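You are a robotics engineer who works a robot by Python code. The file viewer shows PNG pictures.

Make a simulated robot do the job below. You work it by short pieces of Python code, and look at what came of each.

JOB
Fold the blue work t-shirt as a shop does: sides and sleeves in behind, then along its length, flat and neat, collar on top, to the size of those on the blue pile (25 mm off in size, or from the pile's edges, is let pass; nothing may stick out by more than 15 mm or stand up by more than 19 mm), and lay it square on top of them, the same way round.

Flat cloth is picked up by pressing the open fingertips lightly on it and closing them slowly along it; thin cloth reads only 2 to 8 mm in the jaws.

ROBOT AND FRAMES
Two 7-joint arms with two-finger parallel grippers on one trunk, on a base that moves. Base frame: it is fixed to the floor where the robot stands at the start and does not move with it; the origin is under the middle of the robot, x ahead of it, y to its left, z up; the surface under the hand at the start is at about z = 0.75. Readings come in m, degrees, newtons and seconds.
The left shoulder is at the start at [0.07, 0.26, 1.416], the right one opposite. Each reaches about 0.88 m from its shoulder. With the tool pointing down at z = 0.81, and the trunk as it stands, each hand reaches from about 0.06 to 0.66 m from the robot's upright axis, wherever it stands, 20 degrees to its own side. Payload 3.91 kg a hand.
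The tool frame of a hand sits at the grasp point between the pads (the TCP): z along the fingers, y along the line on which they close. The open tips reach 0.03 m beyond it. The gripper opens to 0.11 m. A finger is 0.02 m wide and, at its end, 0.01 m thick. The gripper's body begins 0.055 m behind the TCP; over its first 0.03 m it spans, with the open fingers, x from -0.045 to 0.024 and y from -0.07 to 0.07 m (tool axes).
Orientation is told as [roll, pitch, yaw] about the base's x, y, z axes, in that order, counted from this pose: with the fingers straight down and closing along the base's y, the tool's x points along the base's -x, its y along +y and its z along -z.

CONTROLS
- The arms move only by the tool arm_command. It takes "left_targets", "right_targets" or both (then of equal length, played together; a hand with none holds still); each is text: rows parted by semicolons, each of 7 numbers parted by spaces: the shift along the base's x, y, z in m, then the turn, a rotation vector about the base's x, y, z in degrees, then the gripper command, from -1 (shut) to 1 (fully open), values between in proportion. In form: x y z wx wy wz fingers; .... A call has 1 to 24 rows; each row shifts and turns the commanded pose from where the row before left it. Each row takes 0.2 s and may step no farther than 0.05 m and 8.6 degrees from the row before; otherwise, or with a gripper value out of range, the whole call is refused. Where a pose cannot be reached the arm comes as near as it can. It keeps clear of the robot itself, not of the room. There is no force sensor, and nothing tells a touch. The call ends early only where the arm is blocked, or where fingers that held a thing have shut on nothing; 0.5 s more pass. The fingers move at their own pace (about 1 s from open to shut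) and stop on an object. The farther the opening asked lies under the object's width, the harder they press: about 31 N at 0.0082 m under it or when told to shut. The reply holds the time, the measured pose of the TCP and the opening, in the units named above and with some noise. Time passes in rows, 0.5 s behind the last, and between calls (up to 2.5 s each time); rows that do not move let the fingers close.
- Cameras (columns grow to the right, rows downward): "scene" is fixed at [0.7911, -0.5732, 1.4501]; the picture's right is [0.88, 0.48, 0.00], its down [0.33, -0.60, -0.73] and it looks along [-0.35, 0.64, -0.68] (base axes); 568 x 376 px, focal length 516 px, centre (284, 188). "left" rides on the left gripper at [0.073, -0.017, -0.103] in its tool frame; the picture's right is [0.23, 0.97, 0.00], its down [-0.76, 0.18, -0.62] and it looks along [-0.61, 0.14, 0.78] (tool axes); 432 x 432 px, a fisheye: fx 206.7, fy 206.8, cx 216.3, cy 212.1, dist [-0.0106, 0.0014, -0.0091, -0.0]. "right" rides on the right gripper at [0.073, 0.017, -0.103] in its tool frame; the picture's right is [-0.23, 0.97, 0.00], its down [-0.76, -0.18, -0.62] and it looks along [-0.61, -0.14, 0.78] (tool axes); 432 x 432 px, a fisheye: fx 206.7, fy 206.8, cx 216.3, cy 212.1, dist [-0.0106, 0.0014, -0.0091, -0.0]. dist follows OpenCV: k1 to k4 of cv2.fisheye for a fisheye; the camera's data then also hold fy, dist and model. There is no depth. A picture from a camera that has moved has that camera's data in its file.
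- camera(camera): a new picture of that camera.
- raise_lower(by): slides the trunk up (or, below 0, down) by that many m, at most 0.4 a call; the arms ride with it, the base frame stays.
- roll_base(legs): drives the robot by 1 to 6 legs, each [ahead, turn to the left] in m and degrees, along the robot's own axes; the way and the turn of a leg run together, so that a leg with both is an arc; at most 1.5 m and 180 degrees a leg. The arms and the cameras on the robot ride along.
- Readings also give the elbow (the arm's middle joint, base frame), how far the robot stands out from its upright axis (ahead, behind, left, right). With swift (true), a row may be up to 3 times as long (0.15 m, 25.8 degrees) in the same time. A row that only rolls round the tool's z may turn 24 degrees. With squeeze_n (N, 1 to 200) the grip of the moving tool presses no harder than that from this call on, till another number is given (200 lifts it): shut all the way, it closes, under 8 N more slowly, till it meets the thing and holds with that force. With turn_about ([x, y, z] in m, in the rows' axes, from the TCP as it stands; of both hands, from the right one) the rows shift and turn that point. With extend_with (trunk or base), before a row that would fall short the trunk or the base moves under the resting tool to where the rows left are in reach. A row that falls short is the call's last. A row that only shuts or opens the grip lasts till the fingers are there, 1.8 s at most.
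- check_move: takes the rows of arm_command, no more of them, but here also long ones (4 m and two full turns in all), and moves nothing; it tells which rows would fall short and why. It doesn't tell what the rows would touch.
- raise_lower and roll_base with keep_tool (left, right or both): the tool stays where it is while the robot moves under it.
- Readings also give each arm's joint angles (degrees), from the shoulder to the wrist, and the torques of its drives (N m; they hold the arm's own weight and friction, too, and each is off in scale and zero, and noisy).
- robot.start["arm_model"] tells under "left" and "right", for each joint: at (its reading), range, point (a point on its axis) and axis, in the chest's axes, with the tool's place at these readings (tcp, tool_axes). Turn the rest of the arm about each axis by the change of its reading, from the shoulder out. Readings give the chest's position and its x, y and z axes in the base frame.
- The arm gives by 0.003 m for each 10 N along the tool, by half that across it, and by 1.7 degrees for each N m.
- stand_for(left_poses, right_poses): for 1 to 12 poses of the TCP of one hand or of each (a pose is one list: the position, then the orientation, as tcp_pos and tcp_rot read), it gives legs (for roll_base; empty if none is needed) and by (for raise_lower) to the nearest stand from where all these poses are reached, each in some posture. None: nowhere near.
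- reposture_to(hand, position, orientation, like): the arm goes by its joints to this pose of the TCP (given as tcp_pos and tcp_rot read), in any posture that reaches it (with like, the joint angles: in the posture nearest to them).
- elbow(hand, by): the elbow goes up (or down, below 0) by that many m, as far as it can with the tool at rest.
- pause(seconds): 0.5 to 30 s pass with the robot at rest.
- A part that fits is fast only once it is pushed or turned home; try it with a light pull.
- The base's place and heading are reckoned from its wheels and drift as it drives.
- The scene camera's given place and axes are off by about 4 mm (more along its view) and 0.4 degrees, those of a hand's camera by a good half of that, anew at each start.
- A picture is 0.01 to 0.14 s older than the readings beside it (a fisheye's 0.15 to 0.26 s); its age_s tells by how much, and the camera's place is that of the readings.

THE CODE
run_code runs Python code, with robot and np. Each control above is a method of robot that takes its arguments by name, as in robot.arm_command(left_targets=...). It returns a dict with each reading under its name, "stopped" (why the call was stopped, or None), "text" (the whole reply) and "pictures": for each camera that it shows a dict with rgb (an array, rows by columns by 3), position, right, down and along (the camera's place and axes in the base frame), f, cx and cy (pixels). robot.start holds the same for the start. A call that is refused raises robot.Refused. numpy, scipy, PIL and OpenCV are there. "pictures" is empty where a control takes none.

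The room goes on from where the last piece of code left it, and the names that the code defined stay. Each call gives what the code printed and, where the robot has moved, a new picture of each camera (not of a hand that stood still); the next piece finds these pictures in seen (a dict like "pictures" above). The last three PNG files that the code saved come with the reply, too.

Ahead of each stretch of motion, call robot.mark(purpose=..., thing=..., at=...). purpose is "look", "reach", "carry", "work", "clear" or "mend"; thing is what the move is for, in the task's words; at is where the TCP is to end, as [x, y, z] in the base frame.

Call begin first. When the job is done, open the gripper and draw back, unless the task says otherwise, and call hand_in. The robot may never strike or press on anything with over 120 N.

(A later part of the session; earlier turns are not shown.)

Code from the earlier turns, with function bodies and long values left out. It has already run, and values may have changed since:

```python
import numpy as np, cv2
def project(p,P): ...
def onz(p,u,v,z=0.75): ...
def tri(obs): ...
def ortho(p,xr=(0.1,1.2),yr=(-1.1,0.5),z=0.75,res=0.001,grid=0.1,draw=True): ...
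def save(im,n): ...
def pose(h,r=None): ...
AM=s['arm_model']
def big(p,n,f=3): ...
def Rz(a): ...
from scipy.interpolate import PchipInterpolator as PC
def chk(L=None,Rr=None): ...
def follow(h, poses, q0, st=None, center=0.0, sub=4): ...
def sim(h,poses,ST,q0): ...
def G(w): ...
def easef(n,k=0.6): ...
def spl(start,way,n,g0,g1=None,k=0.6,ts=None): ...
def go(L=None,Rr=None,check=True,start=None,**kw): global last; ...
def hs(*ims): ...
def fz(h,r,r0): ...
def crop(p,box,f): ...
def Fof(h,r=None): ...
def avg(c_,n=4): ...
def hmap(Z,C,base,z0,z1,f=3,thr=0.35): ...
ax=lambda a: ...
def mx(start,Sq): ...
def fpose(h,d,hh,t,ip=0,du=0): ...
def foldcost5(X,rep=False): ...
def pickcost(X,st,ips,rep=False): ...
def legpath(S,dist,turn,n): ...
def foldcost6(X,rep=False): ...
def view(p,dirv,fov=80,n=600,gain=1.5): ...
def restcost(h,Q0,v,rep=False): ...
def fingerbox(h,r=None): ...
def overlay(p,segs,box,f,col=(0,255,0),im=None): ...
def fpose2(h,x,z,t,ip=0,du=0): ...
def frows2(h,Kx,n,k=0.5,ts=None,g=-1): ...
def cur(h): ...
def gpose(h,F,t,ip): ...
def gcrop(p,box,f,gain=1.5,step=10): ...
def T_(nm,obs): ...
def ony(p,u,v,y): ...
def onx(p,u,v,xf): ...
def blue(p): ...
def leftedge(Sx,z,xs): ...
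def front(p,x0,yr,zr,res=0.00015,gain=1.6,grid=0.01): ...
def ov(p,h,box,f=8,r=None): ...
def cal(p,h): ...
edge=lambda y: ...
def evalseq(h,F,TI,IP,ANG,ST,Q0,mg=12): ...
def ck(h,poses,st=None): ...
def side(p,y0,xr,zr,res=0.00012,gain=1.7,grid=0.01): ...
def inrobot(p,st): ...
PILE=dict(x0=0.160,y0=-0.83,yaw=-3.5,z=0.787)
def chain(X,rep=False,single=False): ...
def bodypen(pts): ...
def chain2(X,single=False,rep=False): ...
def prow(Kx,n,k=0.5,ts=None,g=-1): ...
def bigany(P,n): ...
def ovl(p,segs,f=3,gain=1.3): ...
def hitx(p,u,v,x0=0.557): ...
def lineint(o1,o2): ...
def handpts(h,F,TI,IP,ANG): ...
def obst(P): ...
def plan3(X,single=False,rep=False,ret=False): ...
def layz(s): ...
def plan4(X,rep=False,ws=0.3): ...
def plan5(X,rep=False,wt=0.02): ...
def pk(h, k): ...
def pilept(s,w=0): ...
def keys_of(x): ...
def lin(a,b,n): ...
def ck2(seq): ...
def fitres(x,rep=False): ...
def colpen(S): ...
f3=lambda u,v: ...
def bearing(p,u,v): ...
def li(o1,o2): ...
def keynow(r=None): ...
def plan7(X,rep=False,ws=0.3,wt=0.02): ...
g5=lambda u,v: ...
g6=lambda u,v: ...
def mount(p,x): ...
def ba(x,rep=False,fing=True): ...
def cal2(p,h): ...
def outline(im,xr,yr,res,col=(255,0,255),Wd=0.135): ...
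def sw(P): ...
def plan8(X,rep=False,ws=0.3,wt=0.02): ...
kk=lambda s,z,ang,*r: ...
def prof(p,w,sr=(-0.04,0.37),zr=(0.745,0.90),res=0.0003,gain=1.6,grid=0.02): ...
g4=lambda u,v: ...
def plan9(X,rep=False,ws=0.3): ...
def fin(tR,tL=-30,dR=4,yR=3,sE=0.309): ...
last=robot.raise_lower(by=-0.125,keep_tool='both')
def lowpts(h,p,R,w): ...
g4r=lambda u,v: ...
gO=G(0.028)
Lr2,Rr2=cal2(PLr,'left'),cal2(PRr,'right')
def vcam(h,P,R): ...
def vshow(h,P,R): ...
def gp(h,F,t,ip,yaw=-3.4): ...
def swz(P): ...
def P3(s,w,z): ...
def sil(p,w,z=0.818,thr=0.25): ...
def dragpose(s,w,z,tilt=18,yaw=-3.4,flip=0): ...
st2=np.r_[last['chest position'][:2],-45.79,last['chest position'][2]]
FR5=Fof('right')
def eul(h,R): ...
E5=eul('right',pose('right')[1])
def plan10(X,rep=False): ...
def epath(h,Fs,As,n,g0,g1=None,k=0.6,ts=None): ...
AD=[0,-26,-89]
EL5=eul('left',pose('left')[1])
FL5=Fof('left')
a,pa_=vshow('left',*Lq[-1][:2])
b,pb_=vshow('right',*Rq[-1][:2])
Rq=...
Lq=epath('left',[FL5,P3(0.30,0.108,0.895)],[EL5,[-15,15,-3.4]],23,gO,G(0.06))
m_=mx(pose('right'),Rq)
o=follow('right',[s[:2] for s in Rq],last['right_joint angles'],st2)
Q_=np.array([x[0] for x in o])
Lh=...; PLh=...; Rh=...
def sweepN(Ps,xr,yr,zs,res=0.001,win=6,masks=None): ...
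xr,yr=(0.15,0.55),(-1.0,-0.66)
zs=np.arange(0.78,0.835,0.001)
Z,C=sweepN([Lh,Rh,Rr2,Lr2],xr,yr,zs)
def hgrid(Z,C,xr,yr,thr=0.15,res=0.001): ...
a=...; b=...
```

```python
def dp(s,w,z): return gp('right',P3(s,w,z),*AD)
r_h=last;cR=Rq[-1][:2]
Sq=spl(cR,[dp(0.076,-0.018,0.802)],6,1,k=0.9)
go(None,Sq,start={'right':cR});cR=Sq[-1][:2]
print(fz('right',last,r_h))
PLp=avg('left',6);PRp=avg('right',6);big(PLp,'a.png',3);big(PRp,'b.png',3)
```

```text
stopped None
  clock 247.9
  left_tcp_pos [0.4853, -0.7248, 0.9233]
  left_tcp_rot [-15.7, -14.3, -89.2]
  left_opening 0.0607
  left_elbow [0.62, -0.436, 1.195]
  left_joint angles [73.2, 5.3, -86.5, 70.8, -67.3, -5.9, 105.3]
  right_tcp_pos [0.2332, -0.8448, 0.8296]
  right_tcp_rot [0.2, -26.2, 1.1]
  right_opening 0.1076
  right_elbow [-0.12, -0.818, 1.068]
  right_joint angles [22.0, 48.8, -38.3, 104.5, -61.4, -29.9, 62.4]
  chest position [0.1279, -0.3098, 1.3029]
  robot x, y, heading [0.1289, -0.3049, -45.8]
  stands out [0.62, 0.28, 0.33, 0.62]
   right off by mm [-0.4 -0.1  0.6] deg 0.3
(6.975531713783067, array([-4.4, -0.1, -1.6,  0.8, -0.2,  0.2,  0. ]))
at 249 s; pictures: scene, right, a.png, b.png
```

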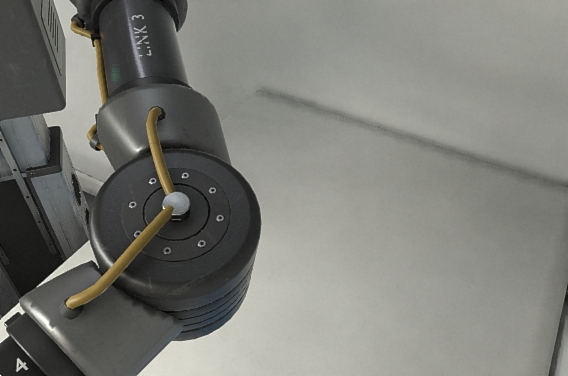

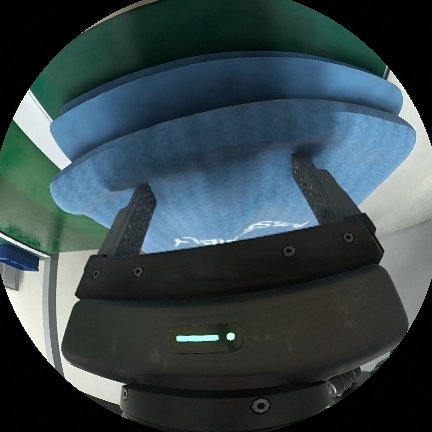

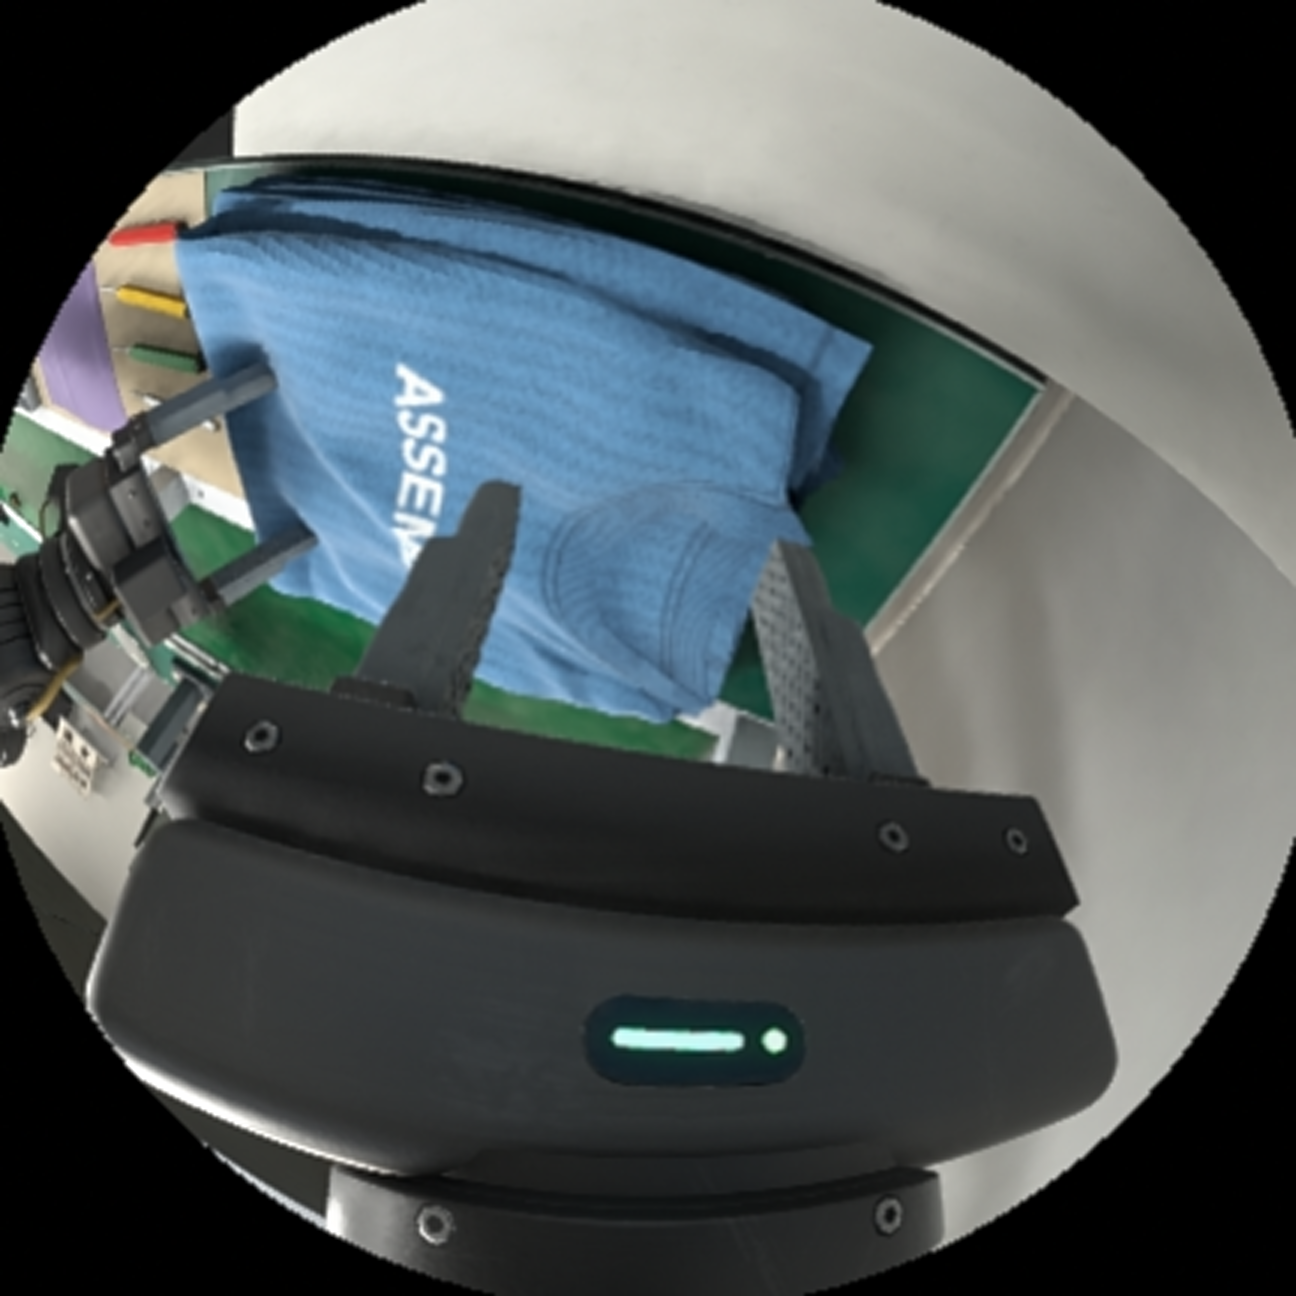

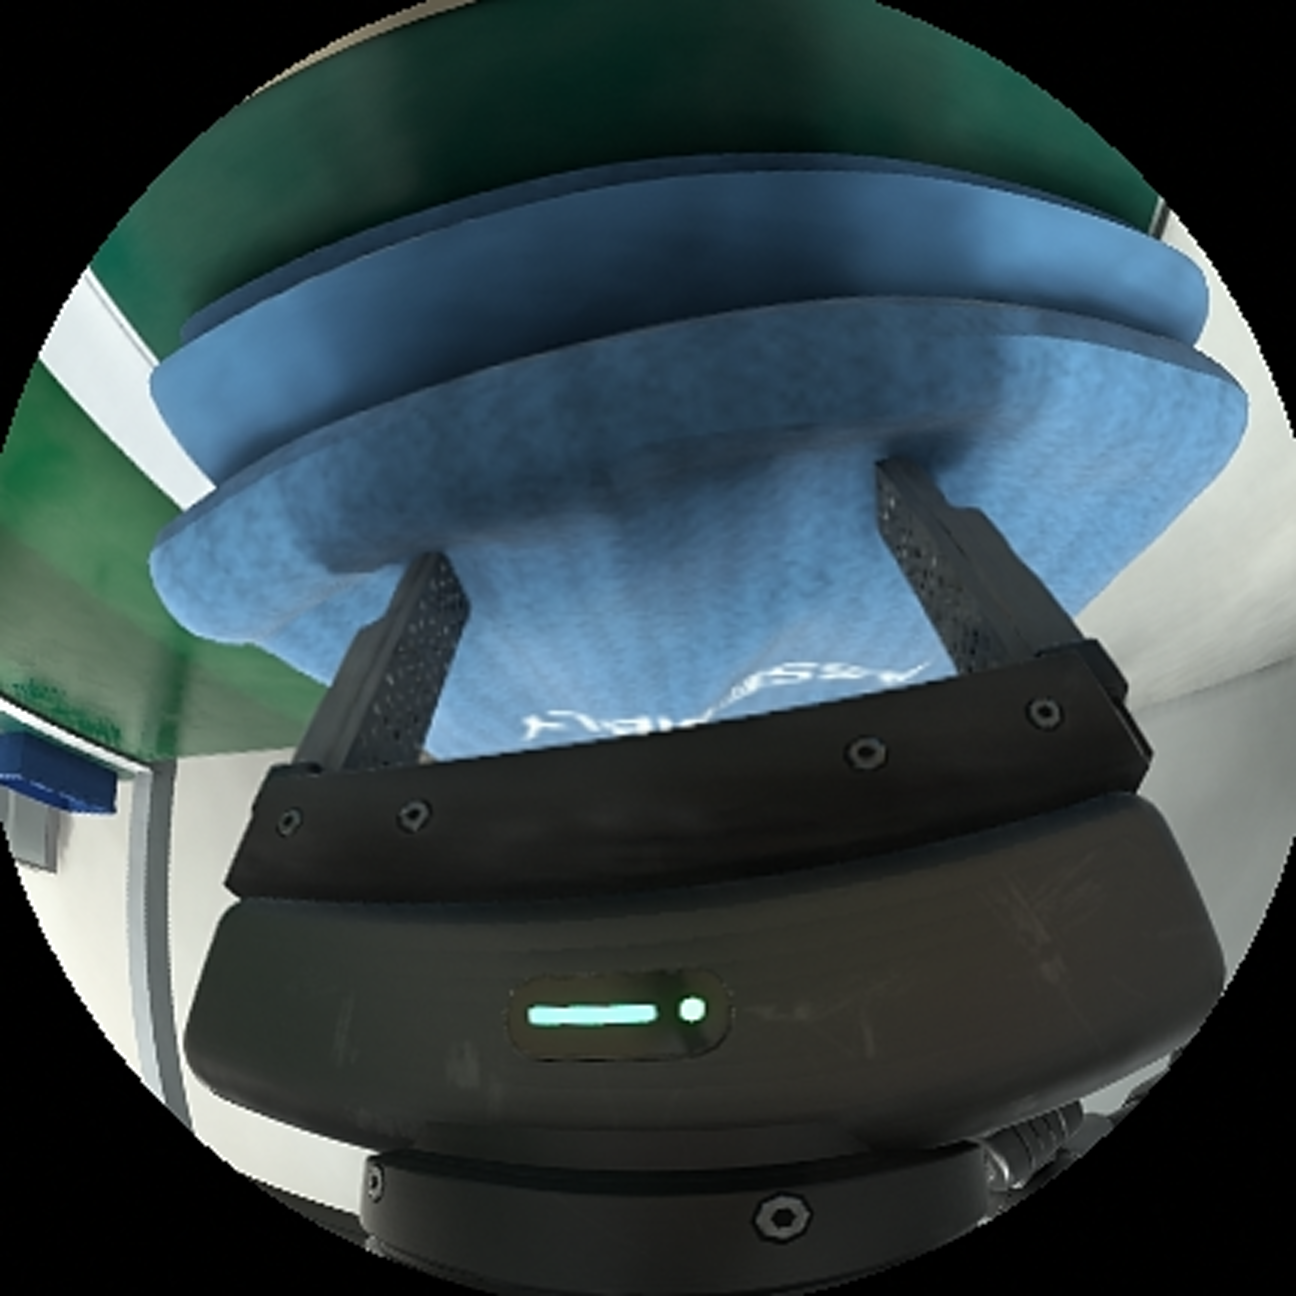

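```python
Sq=spl(cR,[dp(0.076,-0.018,0.7995)],1,1)+spl(dp(0.076,-0.018,0.7995),[dp(0.064,-0.018,0.7995)],4,1,k=0.5)
go(None,Sq,start={'right':cR});cR=Sq[-1][:2]
print(fz('right',last,r_h))
PLq=avg('left',6);PRq=avg('right',6)
def flow(pa,pb,h,pts,half=0.014,res=0.0004,srch=0.04):
    out={}
    for nm,(s,w,z) in pts.items():
        x,y=pilept(s,w);A=ortho(cal2(pa,h),(x-half,x+half),(y-half,y+half),z,res,draw=False).astype(np.float32)
        B=ortho(cal2(pb,h),(x-half-srch,x+half+srch),(y-half-srch,y+half+srch),z,res,draw=False).astype(np.float32)
        m=cv2.matchTemplate(B,A,cv2.TM_CCOEFF_NORMED);_,mv,_,(j,i)=cv2.minMaxLoc(m);d=np.array([srch-i*res,srch-j*res])
        out[nm]=(round(d@ax(PILE['yaw'])*1e3,1),round(d@ax(PILE['yaw']+90)*1e3,1),round(mv,2))
    return out
TP={'hemL':(0.338,0.138,0.795),'A':(0.175,0.07,0.814),'SE':(0.175,0.03,0.808),'collarU':(0.255,0.02,0.806),'shoulderL':(0.318,0.115,0.81),'bench':(0.41,0.15,0.751)}
print(flow(PLp,PLq,'left',TP))
save(hs(crop(PLp,(50,40,320,260),3),crop(PLq,(50,40,320,260),3)),'a.png');save(hs(crop(PRp,(20,30,432,260),2),crop(PRq,(20,30,432,260),2)),'b.png')
```

```text
stopped None
  clock 250.8
  left_tcp_pos [0.4859, -0.7245, 0.923]
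  left_tcp_rot [-15.7, -14.4, -89.2]
  left_opening 0.0607
  left_elbow [0.62, -0.436, 1.195]
  left_joint angles [73.2, 5.3, -86.5, 70.8, -67.3, -5.9, 105.3]
  right_tcp_pos [0.2231, -0.8441, 0.8286]
  right_tcp_rot [0.1, -26.6, 1.1]
  right_opening 0.1076
  right_elbow [-0.132, -0.816, 1.071]
  right_joint angles [20.1, 50.4, -37.6, 105.6, -59.6, -29.1, 61.5]
  chest position [0.1287, -0.3095, 1.3027]
  robot x, y, heading [0.129, -0.3049, -45.8]
  stands out [0.62, 0.28, 0.33, 0.62]
   right off by mm [ 1.4 -0.1  2.1] deg 0.6
(13.840355873874666, array([-7.9,  2.8, -2.6, -1.1, -0.9, -0.4,  0. ]))
{'hemL': (np.float64(0.0), np.float64(-0.4), 1.0), 'A': (np.float64(-7.5), np.float64(-2.4), 0.94), 'SE': (np.float64(-12.0), np.float64(13.7), 0.66), 'collarU': (np.float64(-6.5), np.float64(0.8), 0.93), 'shoulderL': (np.float64(-3.0), np.float64(-3.4), 0.99), 'bench': (np.float64(0.0), np.float64(0.0), 0.99)}
at 252 s; pictures: scene, right, a.png, b.png
```

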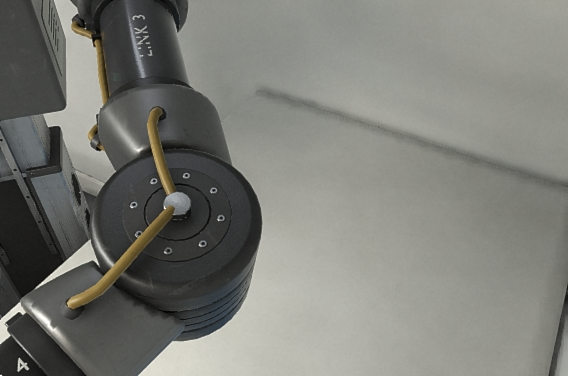

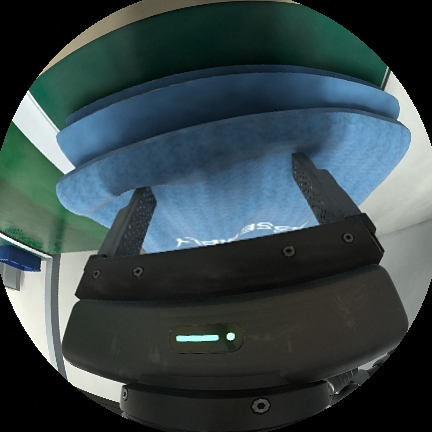

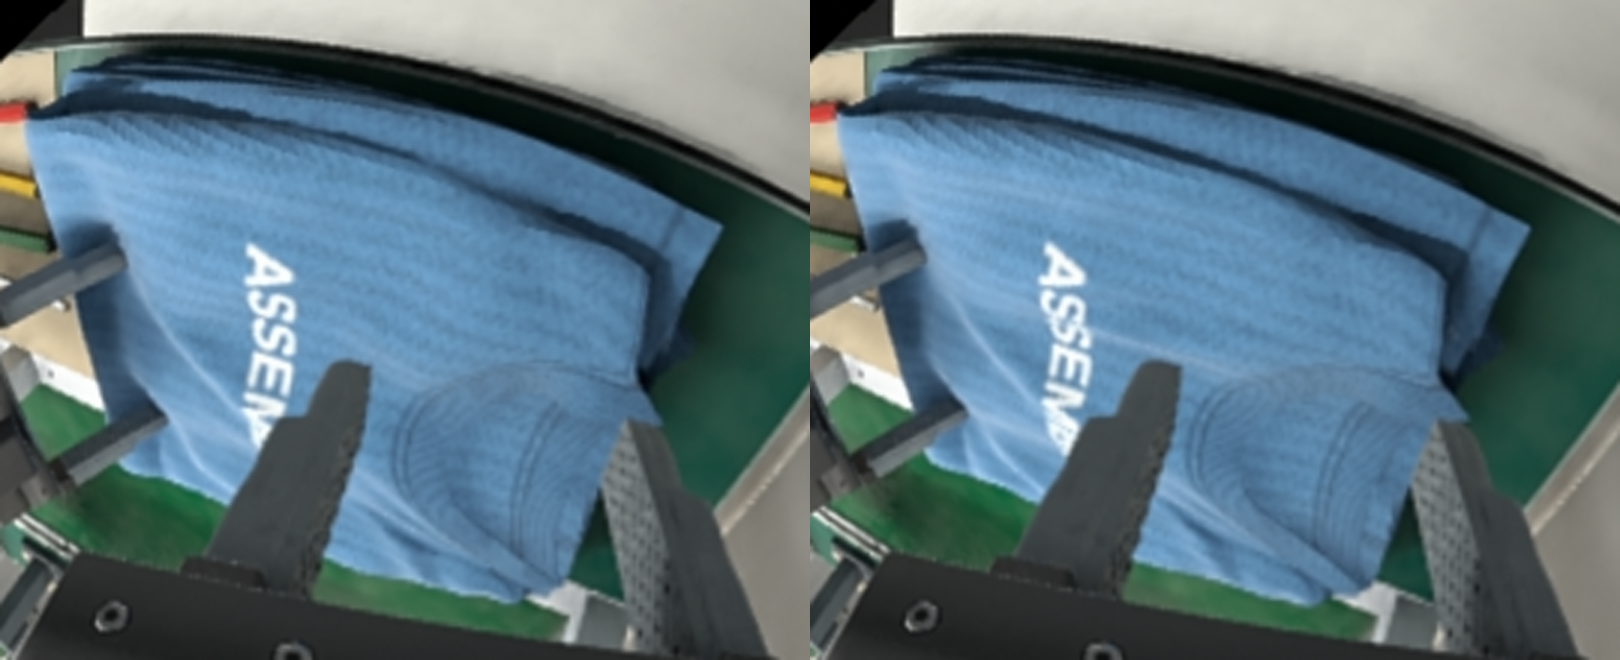

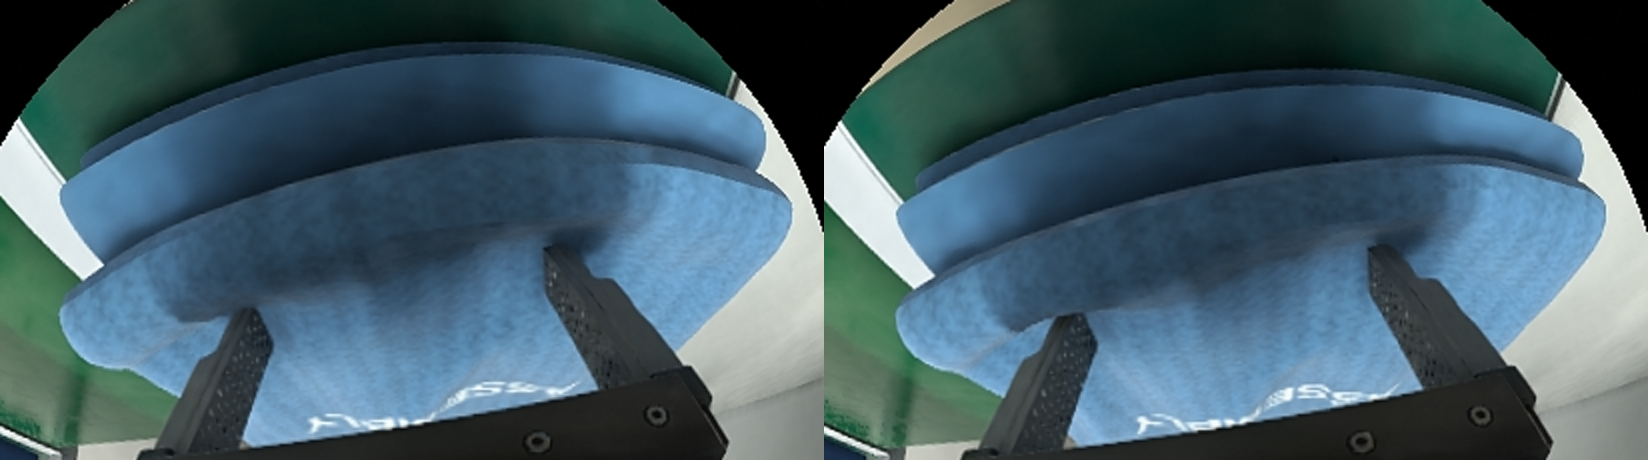

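```python
Lq2,Rq2,Rp2=cal2(PLq,'left'),cal2(PRq,'right'),cal2(PRp,'right')
# height of the pile's top near its fold, from the three right pictures
xr_,yr_=(0.165,0.20),(-0.94,-0.71)
for z in np.arange(0.772,0.796,0.002):
    sc=[]
    for a,b in ((Rh,Rp2),(Rh,Rq2)):
        ss,ww=np.meshgrid(np.arange(0.002,0.012,0.0005),np.arange(-0.10,0.10,0.0005));P=np.concatenate([pilept(0)+ss[...,None]*ax(PILE['yaw'])+ww[...,None]*ax(PILE['yaw']+90),np.full(ss.shape+(1,),z)],-1)
        I=[]
        for p in (a,b):
            u,v=project(p,P);g_=np.log(cv2.remap(p['rgb'].astype(np.float32).mean(2),u.astype(np.float32),v.astype(np.float32),cv2.INTER_CUBIC)).mean(1);I.append(cv2.GaussianBlur(g_[:,None],(0,0),2)[:,0]-cv2.GaussianBlur(g_[:,None],(0,0),12)[:,0])
        sc.append(round(np.corrcoef(*I)[0,1],2))
    print(round(z,3),sc,end=' | ')
print()
FRq=Fof('right');ERq=eul('right',pose('right')[1]);print(swz(FRq).round(4),ERq.round(1))
AS=[20,0,-3.4]
for dz in (0,0.06):
    s3=st2.copy();s3[3]+=dz
    Sq=epath('right',[FRq,FRq+[0,0,0.03],P3(0.045,-0.06,0.85),P3(0.03,-0.085,0.84),P3(0.03,-0.085,0.795)],[ERq,ERq,[20,-13,-45],AS,AS],20,1,ts=[0,0.4,1.3,2.2,2.8],k=0.2)
    Sq+=epath('right',[P3(0.03,-0.085,0.795),P3(0.02,-0.085,0.85),P3(0.03,0.0,0.86),P3(0.03,0.085,0.85),P3(0.03,0.085,0.795),P3(0.01,0.085,0.795)],[AS]*6,12,1,k=0)
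    print(dz,mx(pose('right'),Sq));o=follow('right',[s[:2] for s in Sq],last['right_joint angles'],s3);lo_,hi_=np.array(AM['right']['range']).T
    for k in list(range(2,32,2))+[31]: q=o[k][0];print('   ',k,swz(Sq[k][0]).round(2),q.round().astype(int),int(min((q-lo_).min(),(hi_-q).min())),round(o[k][1]*1e3),(Rz(s3[2]).apply(o[k][3][3])+s3[[0,1,3]]).round(2))
```

```text
0.772 [np.float64(0.73), np.float64(0.65)] | 0.774 [np.float64(0.74), np.float64(0.74)] | 0.776 [np.float64(0.74), np.float64(0.74)] | 0.778 [np.float64(0.74), np.float64(0.75)] | 0.78 [np.float64(0.74), np.float64(0.73)] | 0.782 [np.float64(0.73), np.float64(0.72)] | 0.784 [np.float64(0.71), np.float64(0.69)] | 0.786 [np.float64(0.69), np.float64(0.64)] | 0.788 [np.float64(0.67), np.float64(0.6)] | 0.79 [np.float64(0.65), np.float64(0.55)] | 0.792 [np.float64(0.62), np.float64(0.53)] | 0.794 [np.float64(0.59), np.float64(0.53)] | 0.796 [np.float64(0.57), np.float64(0.49)] | 
[ 0.0657 -0.0179  0.8018] [ -0.1 -26.6 -88.9]
0 (np.float64(0.046), np.float64(10.4))
    2 [ 0.05 -0.02  0.86] [ 23  52 -37 110 -65 -29  68] 19 0 [-0.13 -0.83  1.08]
    4 [ 0.05 -0.02  0.87] [ 25  52 -38 111 -67 -29  64] 16 0 [-0.13 -0.83  1.09]
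    6 [ 0.04 -0.04  0.87] [ 28  54 -40 112 -69 -31  48] 15 0 [-0.13 -0.84  1.1 ]
    8 [ 0.03 -0.06  0.88] [ 28  57 -41 111 -66 -30  26] 18 0 [-0.14 -0.84  1.11]
    10 [ 0.03 -0.07  0.88] [ 31  57 -43 107 -68 -26  10] 16 0 [-0.13 -0.85  1.12]
    12 [ 0.02 -0.08  0.87] [ 33  58 -45 104 -68 -24  -8] 15 0 [-0.13 -0.86  1.13]
    14 [ 0.02 -0.08  0.87] [ 33  58 -46 103 -67 -23 -18] 16 0 [-0.13 -0.86  1.13]
    16 [ 0.02 -0.08  0.86] [ 32  57 -46 101 -65 -23 -20] 18 0 [-0.13 -0.85  1.13]
    18 [ 0.02 -0.08  0.83] [ 30  56 -47  98 -62 -23 -24] 21 0 [-0.13 -0.85  1.11]
    20 [ 0.01 -0.09  0.85] [ 31  58 -46 101 -64 -23 -21] 19 0 [-0.14 -0.85  1.13]
    22 [ 0.01 -0.08  0.88] [ 33  60 -45 107 -69 -23 -15] 15 0 [-0.14 -0.86  1.14]
    24 [0.02 0.01 0.89] [ 32  57 -48 122 -74 -32   2] 10 0 [-0.13 -0.85  1.12]
    26 [0.02 0.08 0.88] [ 31  50 -54 132 -80 -42  17] 3 0 [-0.1  -0.84  1.09]
    28 [0.02 0.08 0.83] [ 22  50 -51 124 -68 -46  -1] 16 0 [-0.12 -0.81  1.07]
    30 [0.01 0.08 0.82] [ 20  51 -51 123 -64 -46  -4] 19 0 [-0.13 -0.81  1.07]
    31 [-0.    0.08  0.82] [ 18  52 -50 124 -62 -46  -6] 19 0 [-0.15 -0.81  1.07]
0.06 (np.float64(0.046), np.float64(10.4))
    2 [ 0.05 -0.02  0.86] [ 18  48 -38 101 -55 -29  55] 29 0 [-0.13 -0.8   1.12]
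    4 [ 0.05 -0.02  0.87] [ 20  49 -40 102 -57 -30  51] 26 0 [-0.13 -0.81  1.12]
    6 [ 0.04 -0.04  0.87] [ 23  51 -43 103 -57 -32  35] 27 0 [-0.13 -0.82  1.14]
    8 [ 0.03 -0.06  0.88] [ 24  54 -45 103 -54 -31  15] 30 0 [-0.14 -0.83  1.15]
    10 [ 0.03 -0.07  0.88] [ 27  55 -47  99 -57 -27   0] 27 0 [-0.13 -0.84  1.16]
    12 [ 0.02 -0.08  0.87] [ 30  55 -50  96 -57 -24 -17] 26 0 [-0.13 -0.85  1.17]
    14 [ 0.02 -0.08  0.87] [ 31  56 -52  95 -56 -23 -27] 27 0 [-0.13 -0.85  1.17]
    16 [ 0.02 -0.08  0.86] [ 30  55 -52  93 -55 -22 -29] 29 0 [-0.13 -0.84  1.17]
    18 [ 0.02 -0.08  0.83] [ 29  53 -53  89 -51 -22 -32] 32 0 [-0.12 -0.84  1.16]
    20 [ 0.01 -0.09  0.85] [ 29  55 -52  93 -54 -22 -30] 30 0 [-0.13 -0.84  1.17]
    22 [ 0.01 -0.08  0.88] [ 30  58 -51  99 -57 -23 -24] 26 0 [-0.14 -0.85  1.18]
    24 [0.02 0.01 0.89] [ 27  55 -53 113 -60 -34 -12] 24 0 [-0.14 -0.84  1.16]
    26 [0.02 0.08 0.88] [ 24  51 -57 122 -61 -46  -4] 22 0 [-0.12 -0.82  1.13]
    28 [0.02 0.08 0.83] [ 18  49 -56 113 -48 -45 -19] 30 0 [-0.13 -0.8   1.11]
    30 [0.01 0.08 0.82] [ 16  50 -57 113 -45 -45 -22] 31 0 [-0.14 -0.79  1.11]
    31 [-0.    0.08  0.82] [ 14  51 -56 114 -43 -44 -23] 30 0 [-0.15 -0.79  1.12]
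at 252 s; pictures: none, as the robot has not moved
```

```python
Fc=cR[0]+0.03*cR[1].apply([0,0,-1])
Sq=epath('right',[Fc,Fc+[0,0,0.026],P3(0.05,-0.052,0.85),P3(0.032,-0.082,0.842)],[AD,[1,-25,-87],[20,-13,-45],AS],16,1,ts=[0,0.33,1.3,2.2],k=0.3)
gs=np.interp(np.arange(16),[0,2,12,15],[1,1,G(0.052),G(0.052)]);Sq=[(p,R,g) for (p,R,_),g in zip(Sq,gs)]
m_=mx(cR,Sq);print(m_,[round(min(lowpts('right',p,R,0.11*(g+1)/2)[:,2]),3) for p,R,g in Sq])
if m_[1]<8.5:
    robot.mark(purpose='mend',thing='pinch the fold of the blue work t-shirt to draw it square on the pile',at=[float(x) for x in gp('right',P3(0.03,-0.085,0.795),*AS)[0].round(3)])
    go(None,Sq,start={'right':cR});cR=Sq[-1][:2]
    PLs=avg('left',6);PRs=avg('right',6);Ls,Rs=cal2(PLs,'left'),cal2(PRs,'right');print(swz(Rs['position']))
    print(flow(PLh,PLs,'left',TP))
    xr,yr=(0.13,0.57),(-1.02,-0.65)
    save(hs(*[outline(ortho(p,xr,yr,0.803,0.0005,0.05),xr,yr,0.0005) for p in (Ls,Rs)]),'c.png');big(PRs,'b.png',3)
```

```text
(np.float64(0.01), np.float64(9.1)) [np.float64(0.805), np.float64(0.814), np.float64(0.821), np.float64(0.825), np.float64(0.827), np.float64(0.829), np.float64(0.83), np.float64(0.83), np.float64(0.832), np.float64(0.833), np.float64(0.834), np.float64(0.835), np.float64(0.835), np.float64(0.834), np.float64(0.832), np.float64(0.83)]
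at 252 s; pictures: none, as the robot has not moved
```

```python
Sq=epath('right',[Fc,Fc+[0,0,0.028],P3(0.05,-0.052,0.853),P3(0.032,-0.082,0.842)],[AD,[1,-25,-87],[19,-13,-45],AS],18,1,ts=[0,0.33,1.3,2.2],k=0.3)
gs=np.interp(np.arange(18),[0,3,14,17],[1,1,G(0.052),G(0.052)]);Sq=[(p,R,g) for (p,R,_),g in zip(Sq,gs)]
m_=mx(cR,Sq);print(m_)
if m_[1]<8.5:
    robot.mark(purpose='mend',thing='pinch the fold of the blue work t-shirt to draw it square on the pile',at=[float(x) for x in gp('right',P3(0.03,-0.085,0.795),*AS)[0].round(3)])
    go(None,Sq,start={'right':cR});cR=Sq[-1][:2]
    PLs=avg('left',6);PRs=avg('right',6);Ls,Rs=cal2(PLs,'left'),cal2(PRs,'right');print(swz(Rs['position']))
    print(flow(PLh,PLs,'left',TP))
    xr,yr=(0.13,0.57),(-1.02,-0.65)
    save(hs(*[outline(ortho(p,xr,yr,0.803,0.0005,0.05),xr,yr,0.0005) for p in (Ls,Rs)]),'c.png');big(PRs,'b.png',3)
```

```text
(np.float64(0.01), np.float64(8.1))
stopped None
  clock 255.7
  left_tcp_pos [0.4853, -0.7249, 0.9231]
  left_tcp_rot [-15.7, -14.3, -89.2]
  left_opening 0.0607
  left_elbow [0.62, -0.436, 1.195]
  left_joint angles [73.2, 5.3, -86.5, 70.8, -67.4, -5.9, 105.3]
  right_tcp_pos [0.1883, -0.9052, 0.8698]
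  right_tcp_rot [-20.0, 0.0, 86.8]
  right_opening 0.0518
  right_elbow [-0.133, -0.856, 1.13]
  right_joint angles [33.2, 57.6, -45.5, 103.4, -67.6, -23.1, -17.7]
  chest position [0.1281, -0.31, 1.3028]
  robot x, y, heading [0.1289, -0.3049, -45.8]
  stands out [0.62, 0.28, 0.33, 0.65]
   right off by mm [-0.5 -0.1 -0.4] deg 0.2
[-0.0279     -0.1552      0.96056671]
{'hemL': (np.float64(-0.4), np.float64(-0.0), 1.0), 'A': (np.float64(-7.9), np.float64(-1.7), 0.94), 'SE': (np.float64(-8.9), np.float64(0.7), 0.86), 'collarU': (np.float64(-6.1), np.float64(2.0), 0.94), 'shoulderL': (np.float64(-2.7), np.float64(-1.8), 0.99), 'bench': (np.float64(0.0), np.float64(0.0), 1.0)}
at 256 s; pictures: scene, right, c.png, b.png
```

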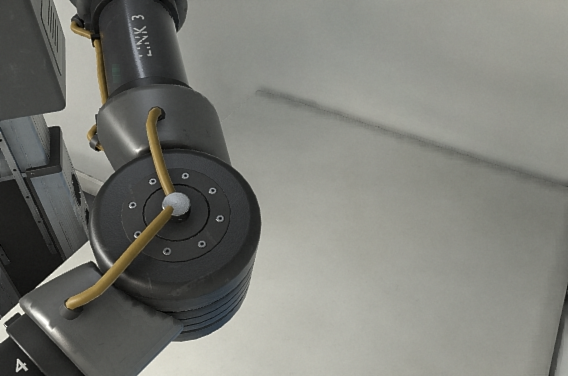

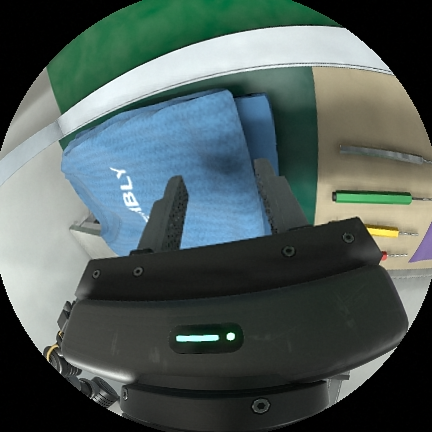

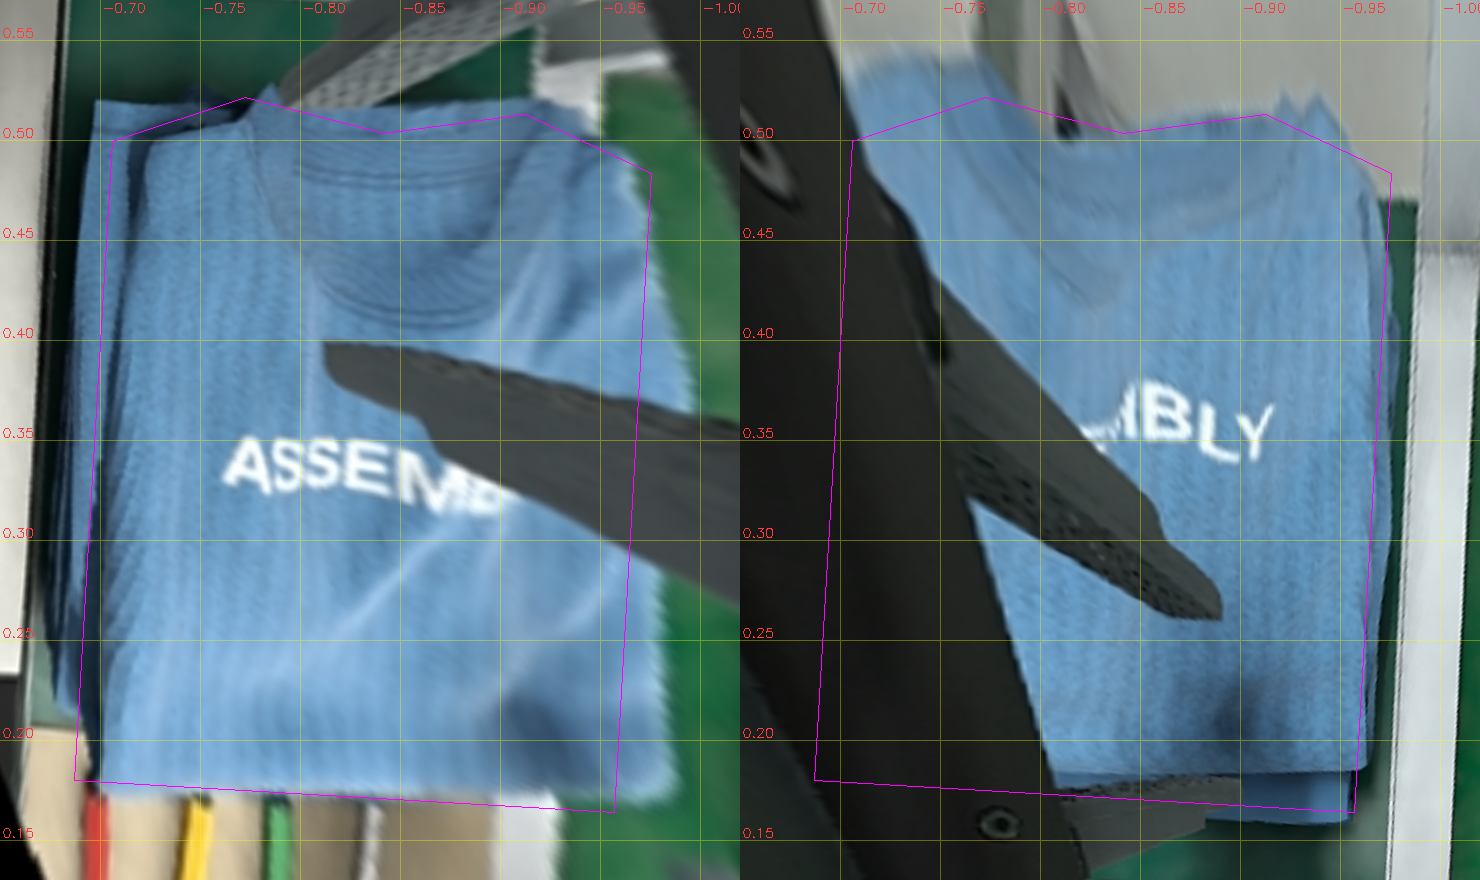

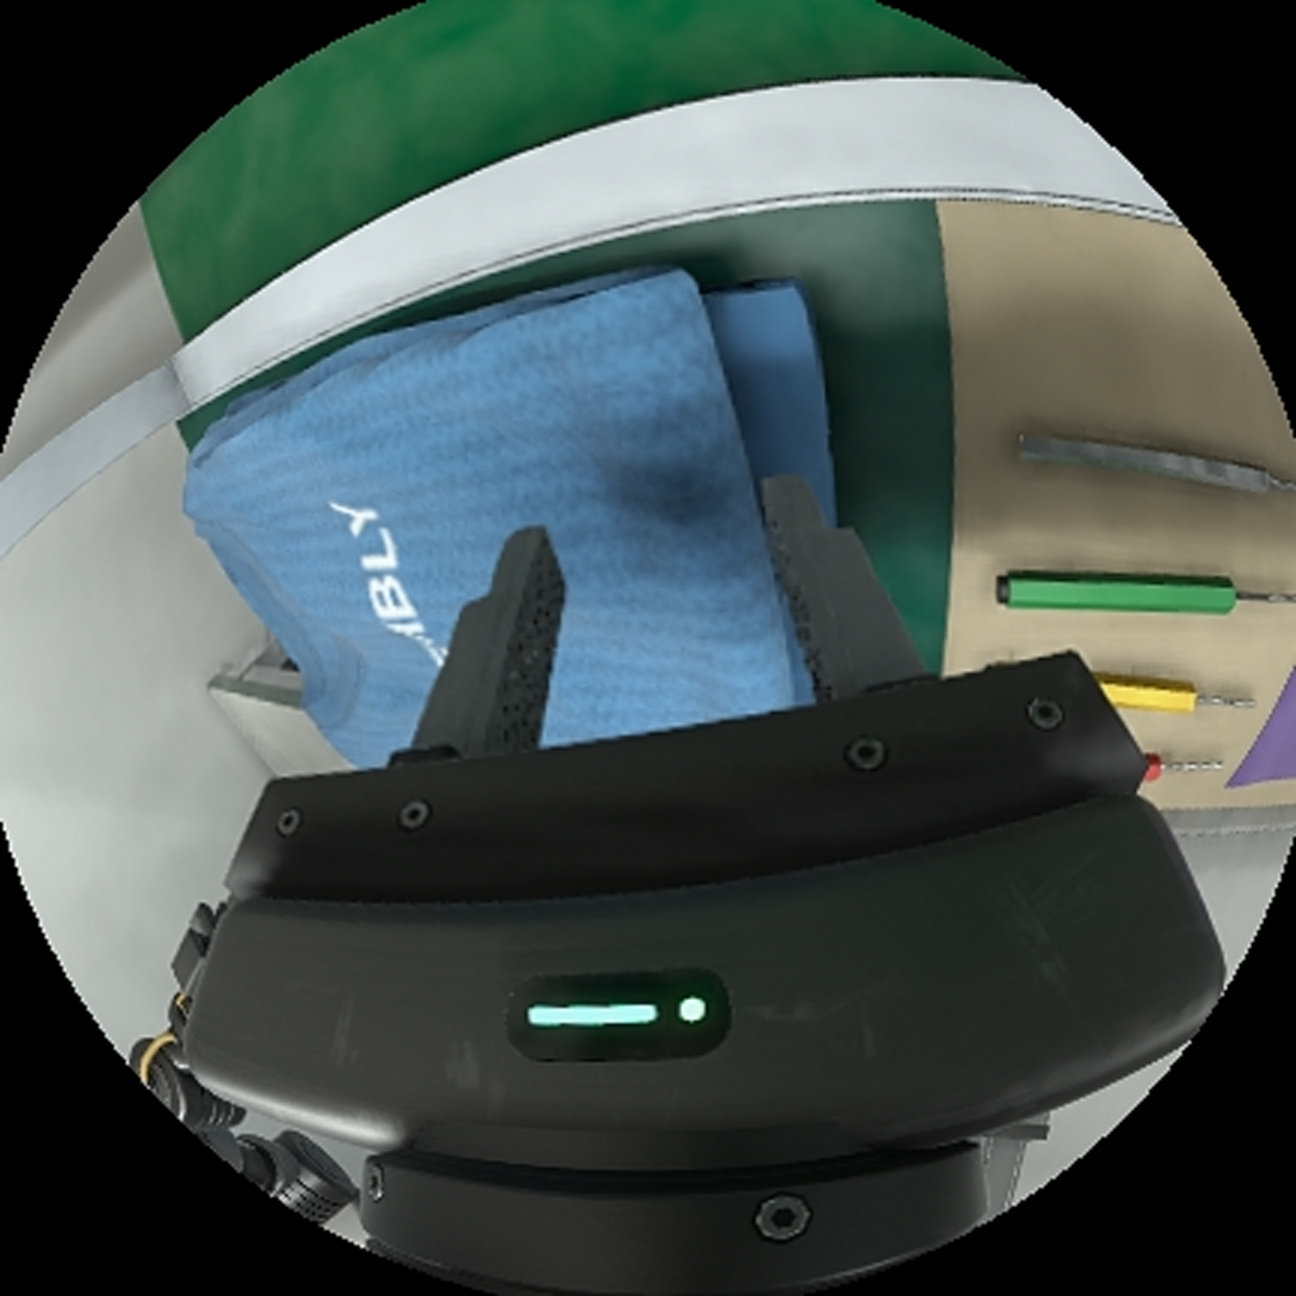

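```python
def scoop(sFI,w,zRO,d,tilt,yaw=-3.4,lean=0):
    t=np.radians(tilt);sc=sFI-d/2*np.cos(t);zc=zRO+(d/2+0.01)*np.sin(t);return gp('right',P3(sc,w,zc),tilt,lean,yaw)
r_h=last;WP=-0.085
Sq=spl(cR,[scoop(0.054,WP,0.81,0.045,20),scoop(0.054,WP,0.7825,0.045,20)],7,G(0.045),k=0.9)
go(None,Sq,start={'right':cR});cR=Sq[-1][:2]
print(fz('right',last,r_h));P=lowpts('right',*pose('right'),last['right_opening']);print([swz(q).round(4).tolist() for q in P[:8]])
PR1_=avg('right',4);save(gcrop(PR1_,(130,70,340,250),6,1.3),'a.png')
```

```text
stopped None
  clock 257.6
  left_tcp_pos [0.485, -0.7242, 0.9232]
  left_tcp_rot [-15.7, -14.4, -89.2]
  left_opening 0.0607
  left_elbow [0.62, -0.436, 1.195]
  left_joint angles [73.2, 5.3, -86.6, 70.8, -67.3, -5.9, 105.3]
  right_tcp_pos [0.1879, -0.9078, 0.8246]
  right_tcp_rot [-19.7, 0.3, 86.7]
  right_opening 0.0449
  right_elbow [-0.128, -0.845, 1.109]
  right_joint angles [29.8, 55.0, -46.9, 96.5, -61.0, -24.1, -25.6]
  chest position [0.1278, -0.3089, 1.3028]
  robot x, y, heading [0.1289, -0.3049, -45.8]
  stands out [0.61, 0.28, 0.33, 0.64]
   right off by mm [-1.6  0.4  2.8] deg 0.4
(7.0609622014069915, array([-3.1, -1. , -2.1, -0.5, -0.2,  0.1,  0.1]))
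[[0.01, -0.0949, 0.7888], [0.0005, -0.0949, 0.7855], [0.0522, -0.0948, 0.804], [0.0616, -0.0947, 0.8073], [0.0099, -0.0749, 0.7887], [0.0005, -0.0749, 0.7854], [0.0522, -0.0748, 0.8039], [0.0616, -0.0747, 0.8072]]
at 258 s; pictures: scene, right, a.png
```

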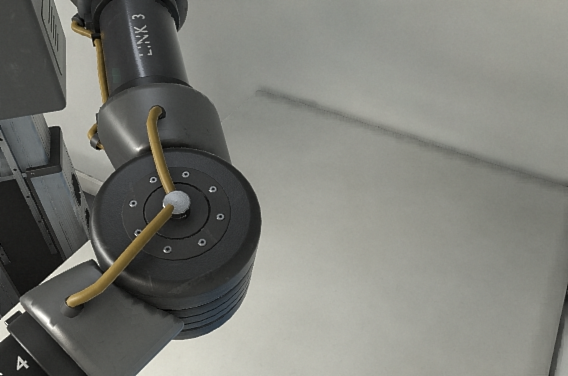

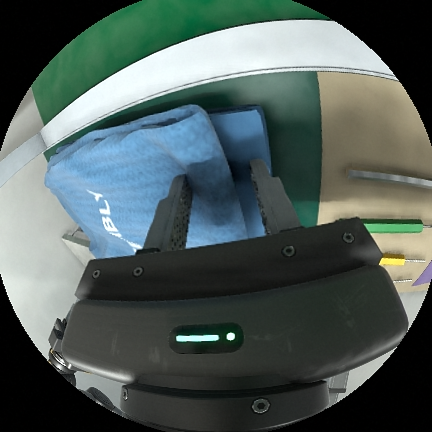

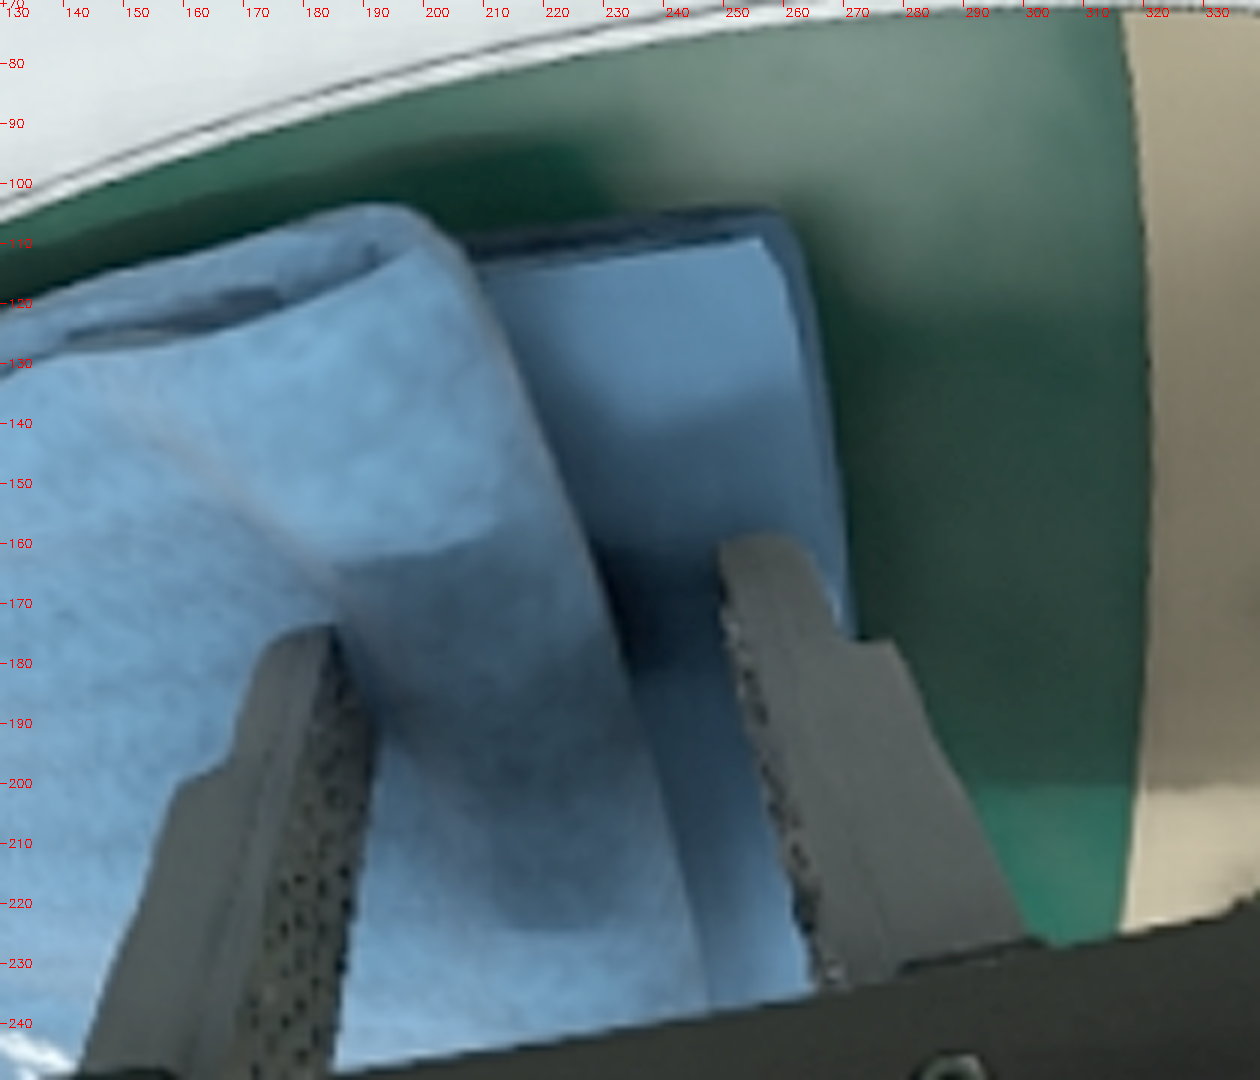

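```python
ds=[0.041,0.037,0.033,0.029,0.025,0.021,0.017,0.0135,0.009,0.008]
tl=[20,20,20.5,21,22,23,24,25,25,25];zr=[0.7835]*5+[0.784,0.7845,0.7855,0.7875,0.788]
Sq=[(*scoop(0.054,WP,z,d,t),G(d) if d>0.012 else -1) for d,t,z in zip(ds,tl,zr)];Sq.append(Sq[-1])
robot.mark(purpose='mend',thing='pinch the fold of the blue work t-shirt to draw it square on the pile',at=[float(x) for x in Sq[-1][0].round(3)])
go(None,Sq,start={'right':cR});cR=Sq[-1][:2]
P=lowpts('right',*pose('right'),last['right_opening']);print([swz(q).round(4).tolist() for q in P[:4]])
PR2_=avg('right',4);PL2_=avg('left',6);save(gcrop(PR2_,(110,70,320,250),6,1.3),'a.png');print(flow(PLs,PL2_,'left',TP));save(crop(PL2_,(30,40,320,260),4),'b.png')
```

```text
stopped None
  clock 260.4
  left_tcp_pos [0.4847, -0.7239, 0.9238]
  left_tcp_rot [-15.6, -14.4, -89.2]
  left_opening 0.0607
  left_elbow [0.62, -0.436, 1.195]
  left_joint angles [73.2, 5.3, -86.5, 70.8, -67.3, -5.9, 105.3]
  right_tcp_pos [0.2033, -0.9097, 0.8257]
  right_tcp_rot [-25.2, 0.4, 86.6]
  right_opening 0.0076
  right_elbow [-0.133, -0.84, 1.104]
  right_joint angles [27.5, 55.0, -45.5, 96.3, -54.7, -22.0, -29.3]
  chest position [0.1271, -0.3085, 1.3028]
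  robot x, y, heading [0.1289, -0.3049, -45.8]
  stands out [0.61, 0.28, 0.33, 0.64]
   right off by mm [-1.3 -0.6  4.6] deg 0.4
[[0.0458, -0.0959, 0.797], [0.0367, -0.0959, 0.7928], [0.0527, -0.0959, 0.8002], [0.0617, -0.0958, 0.8045]]
{'hemL': (np.float64(1.3), np.float64(4.9), 1.0), 'A': (np.float64(1.9), np.float64(1.3), 0.99), 'SE': (np.float64(2.7), np.float64(1.8), 0.93), 'collarU': (np.float64(1.2), np.float64(-0.7), 0.95), 'shoulderL': (np.float64(1.5), np.float64(1.3), 0.99), 'bench': (np.float64(0.0), np.float64(0.0), 0.99)}
at 260 s; pictures: scene, right, a.png, b.png
```

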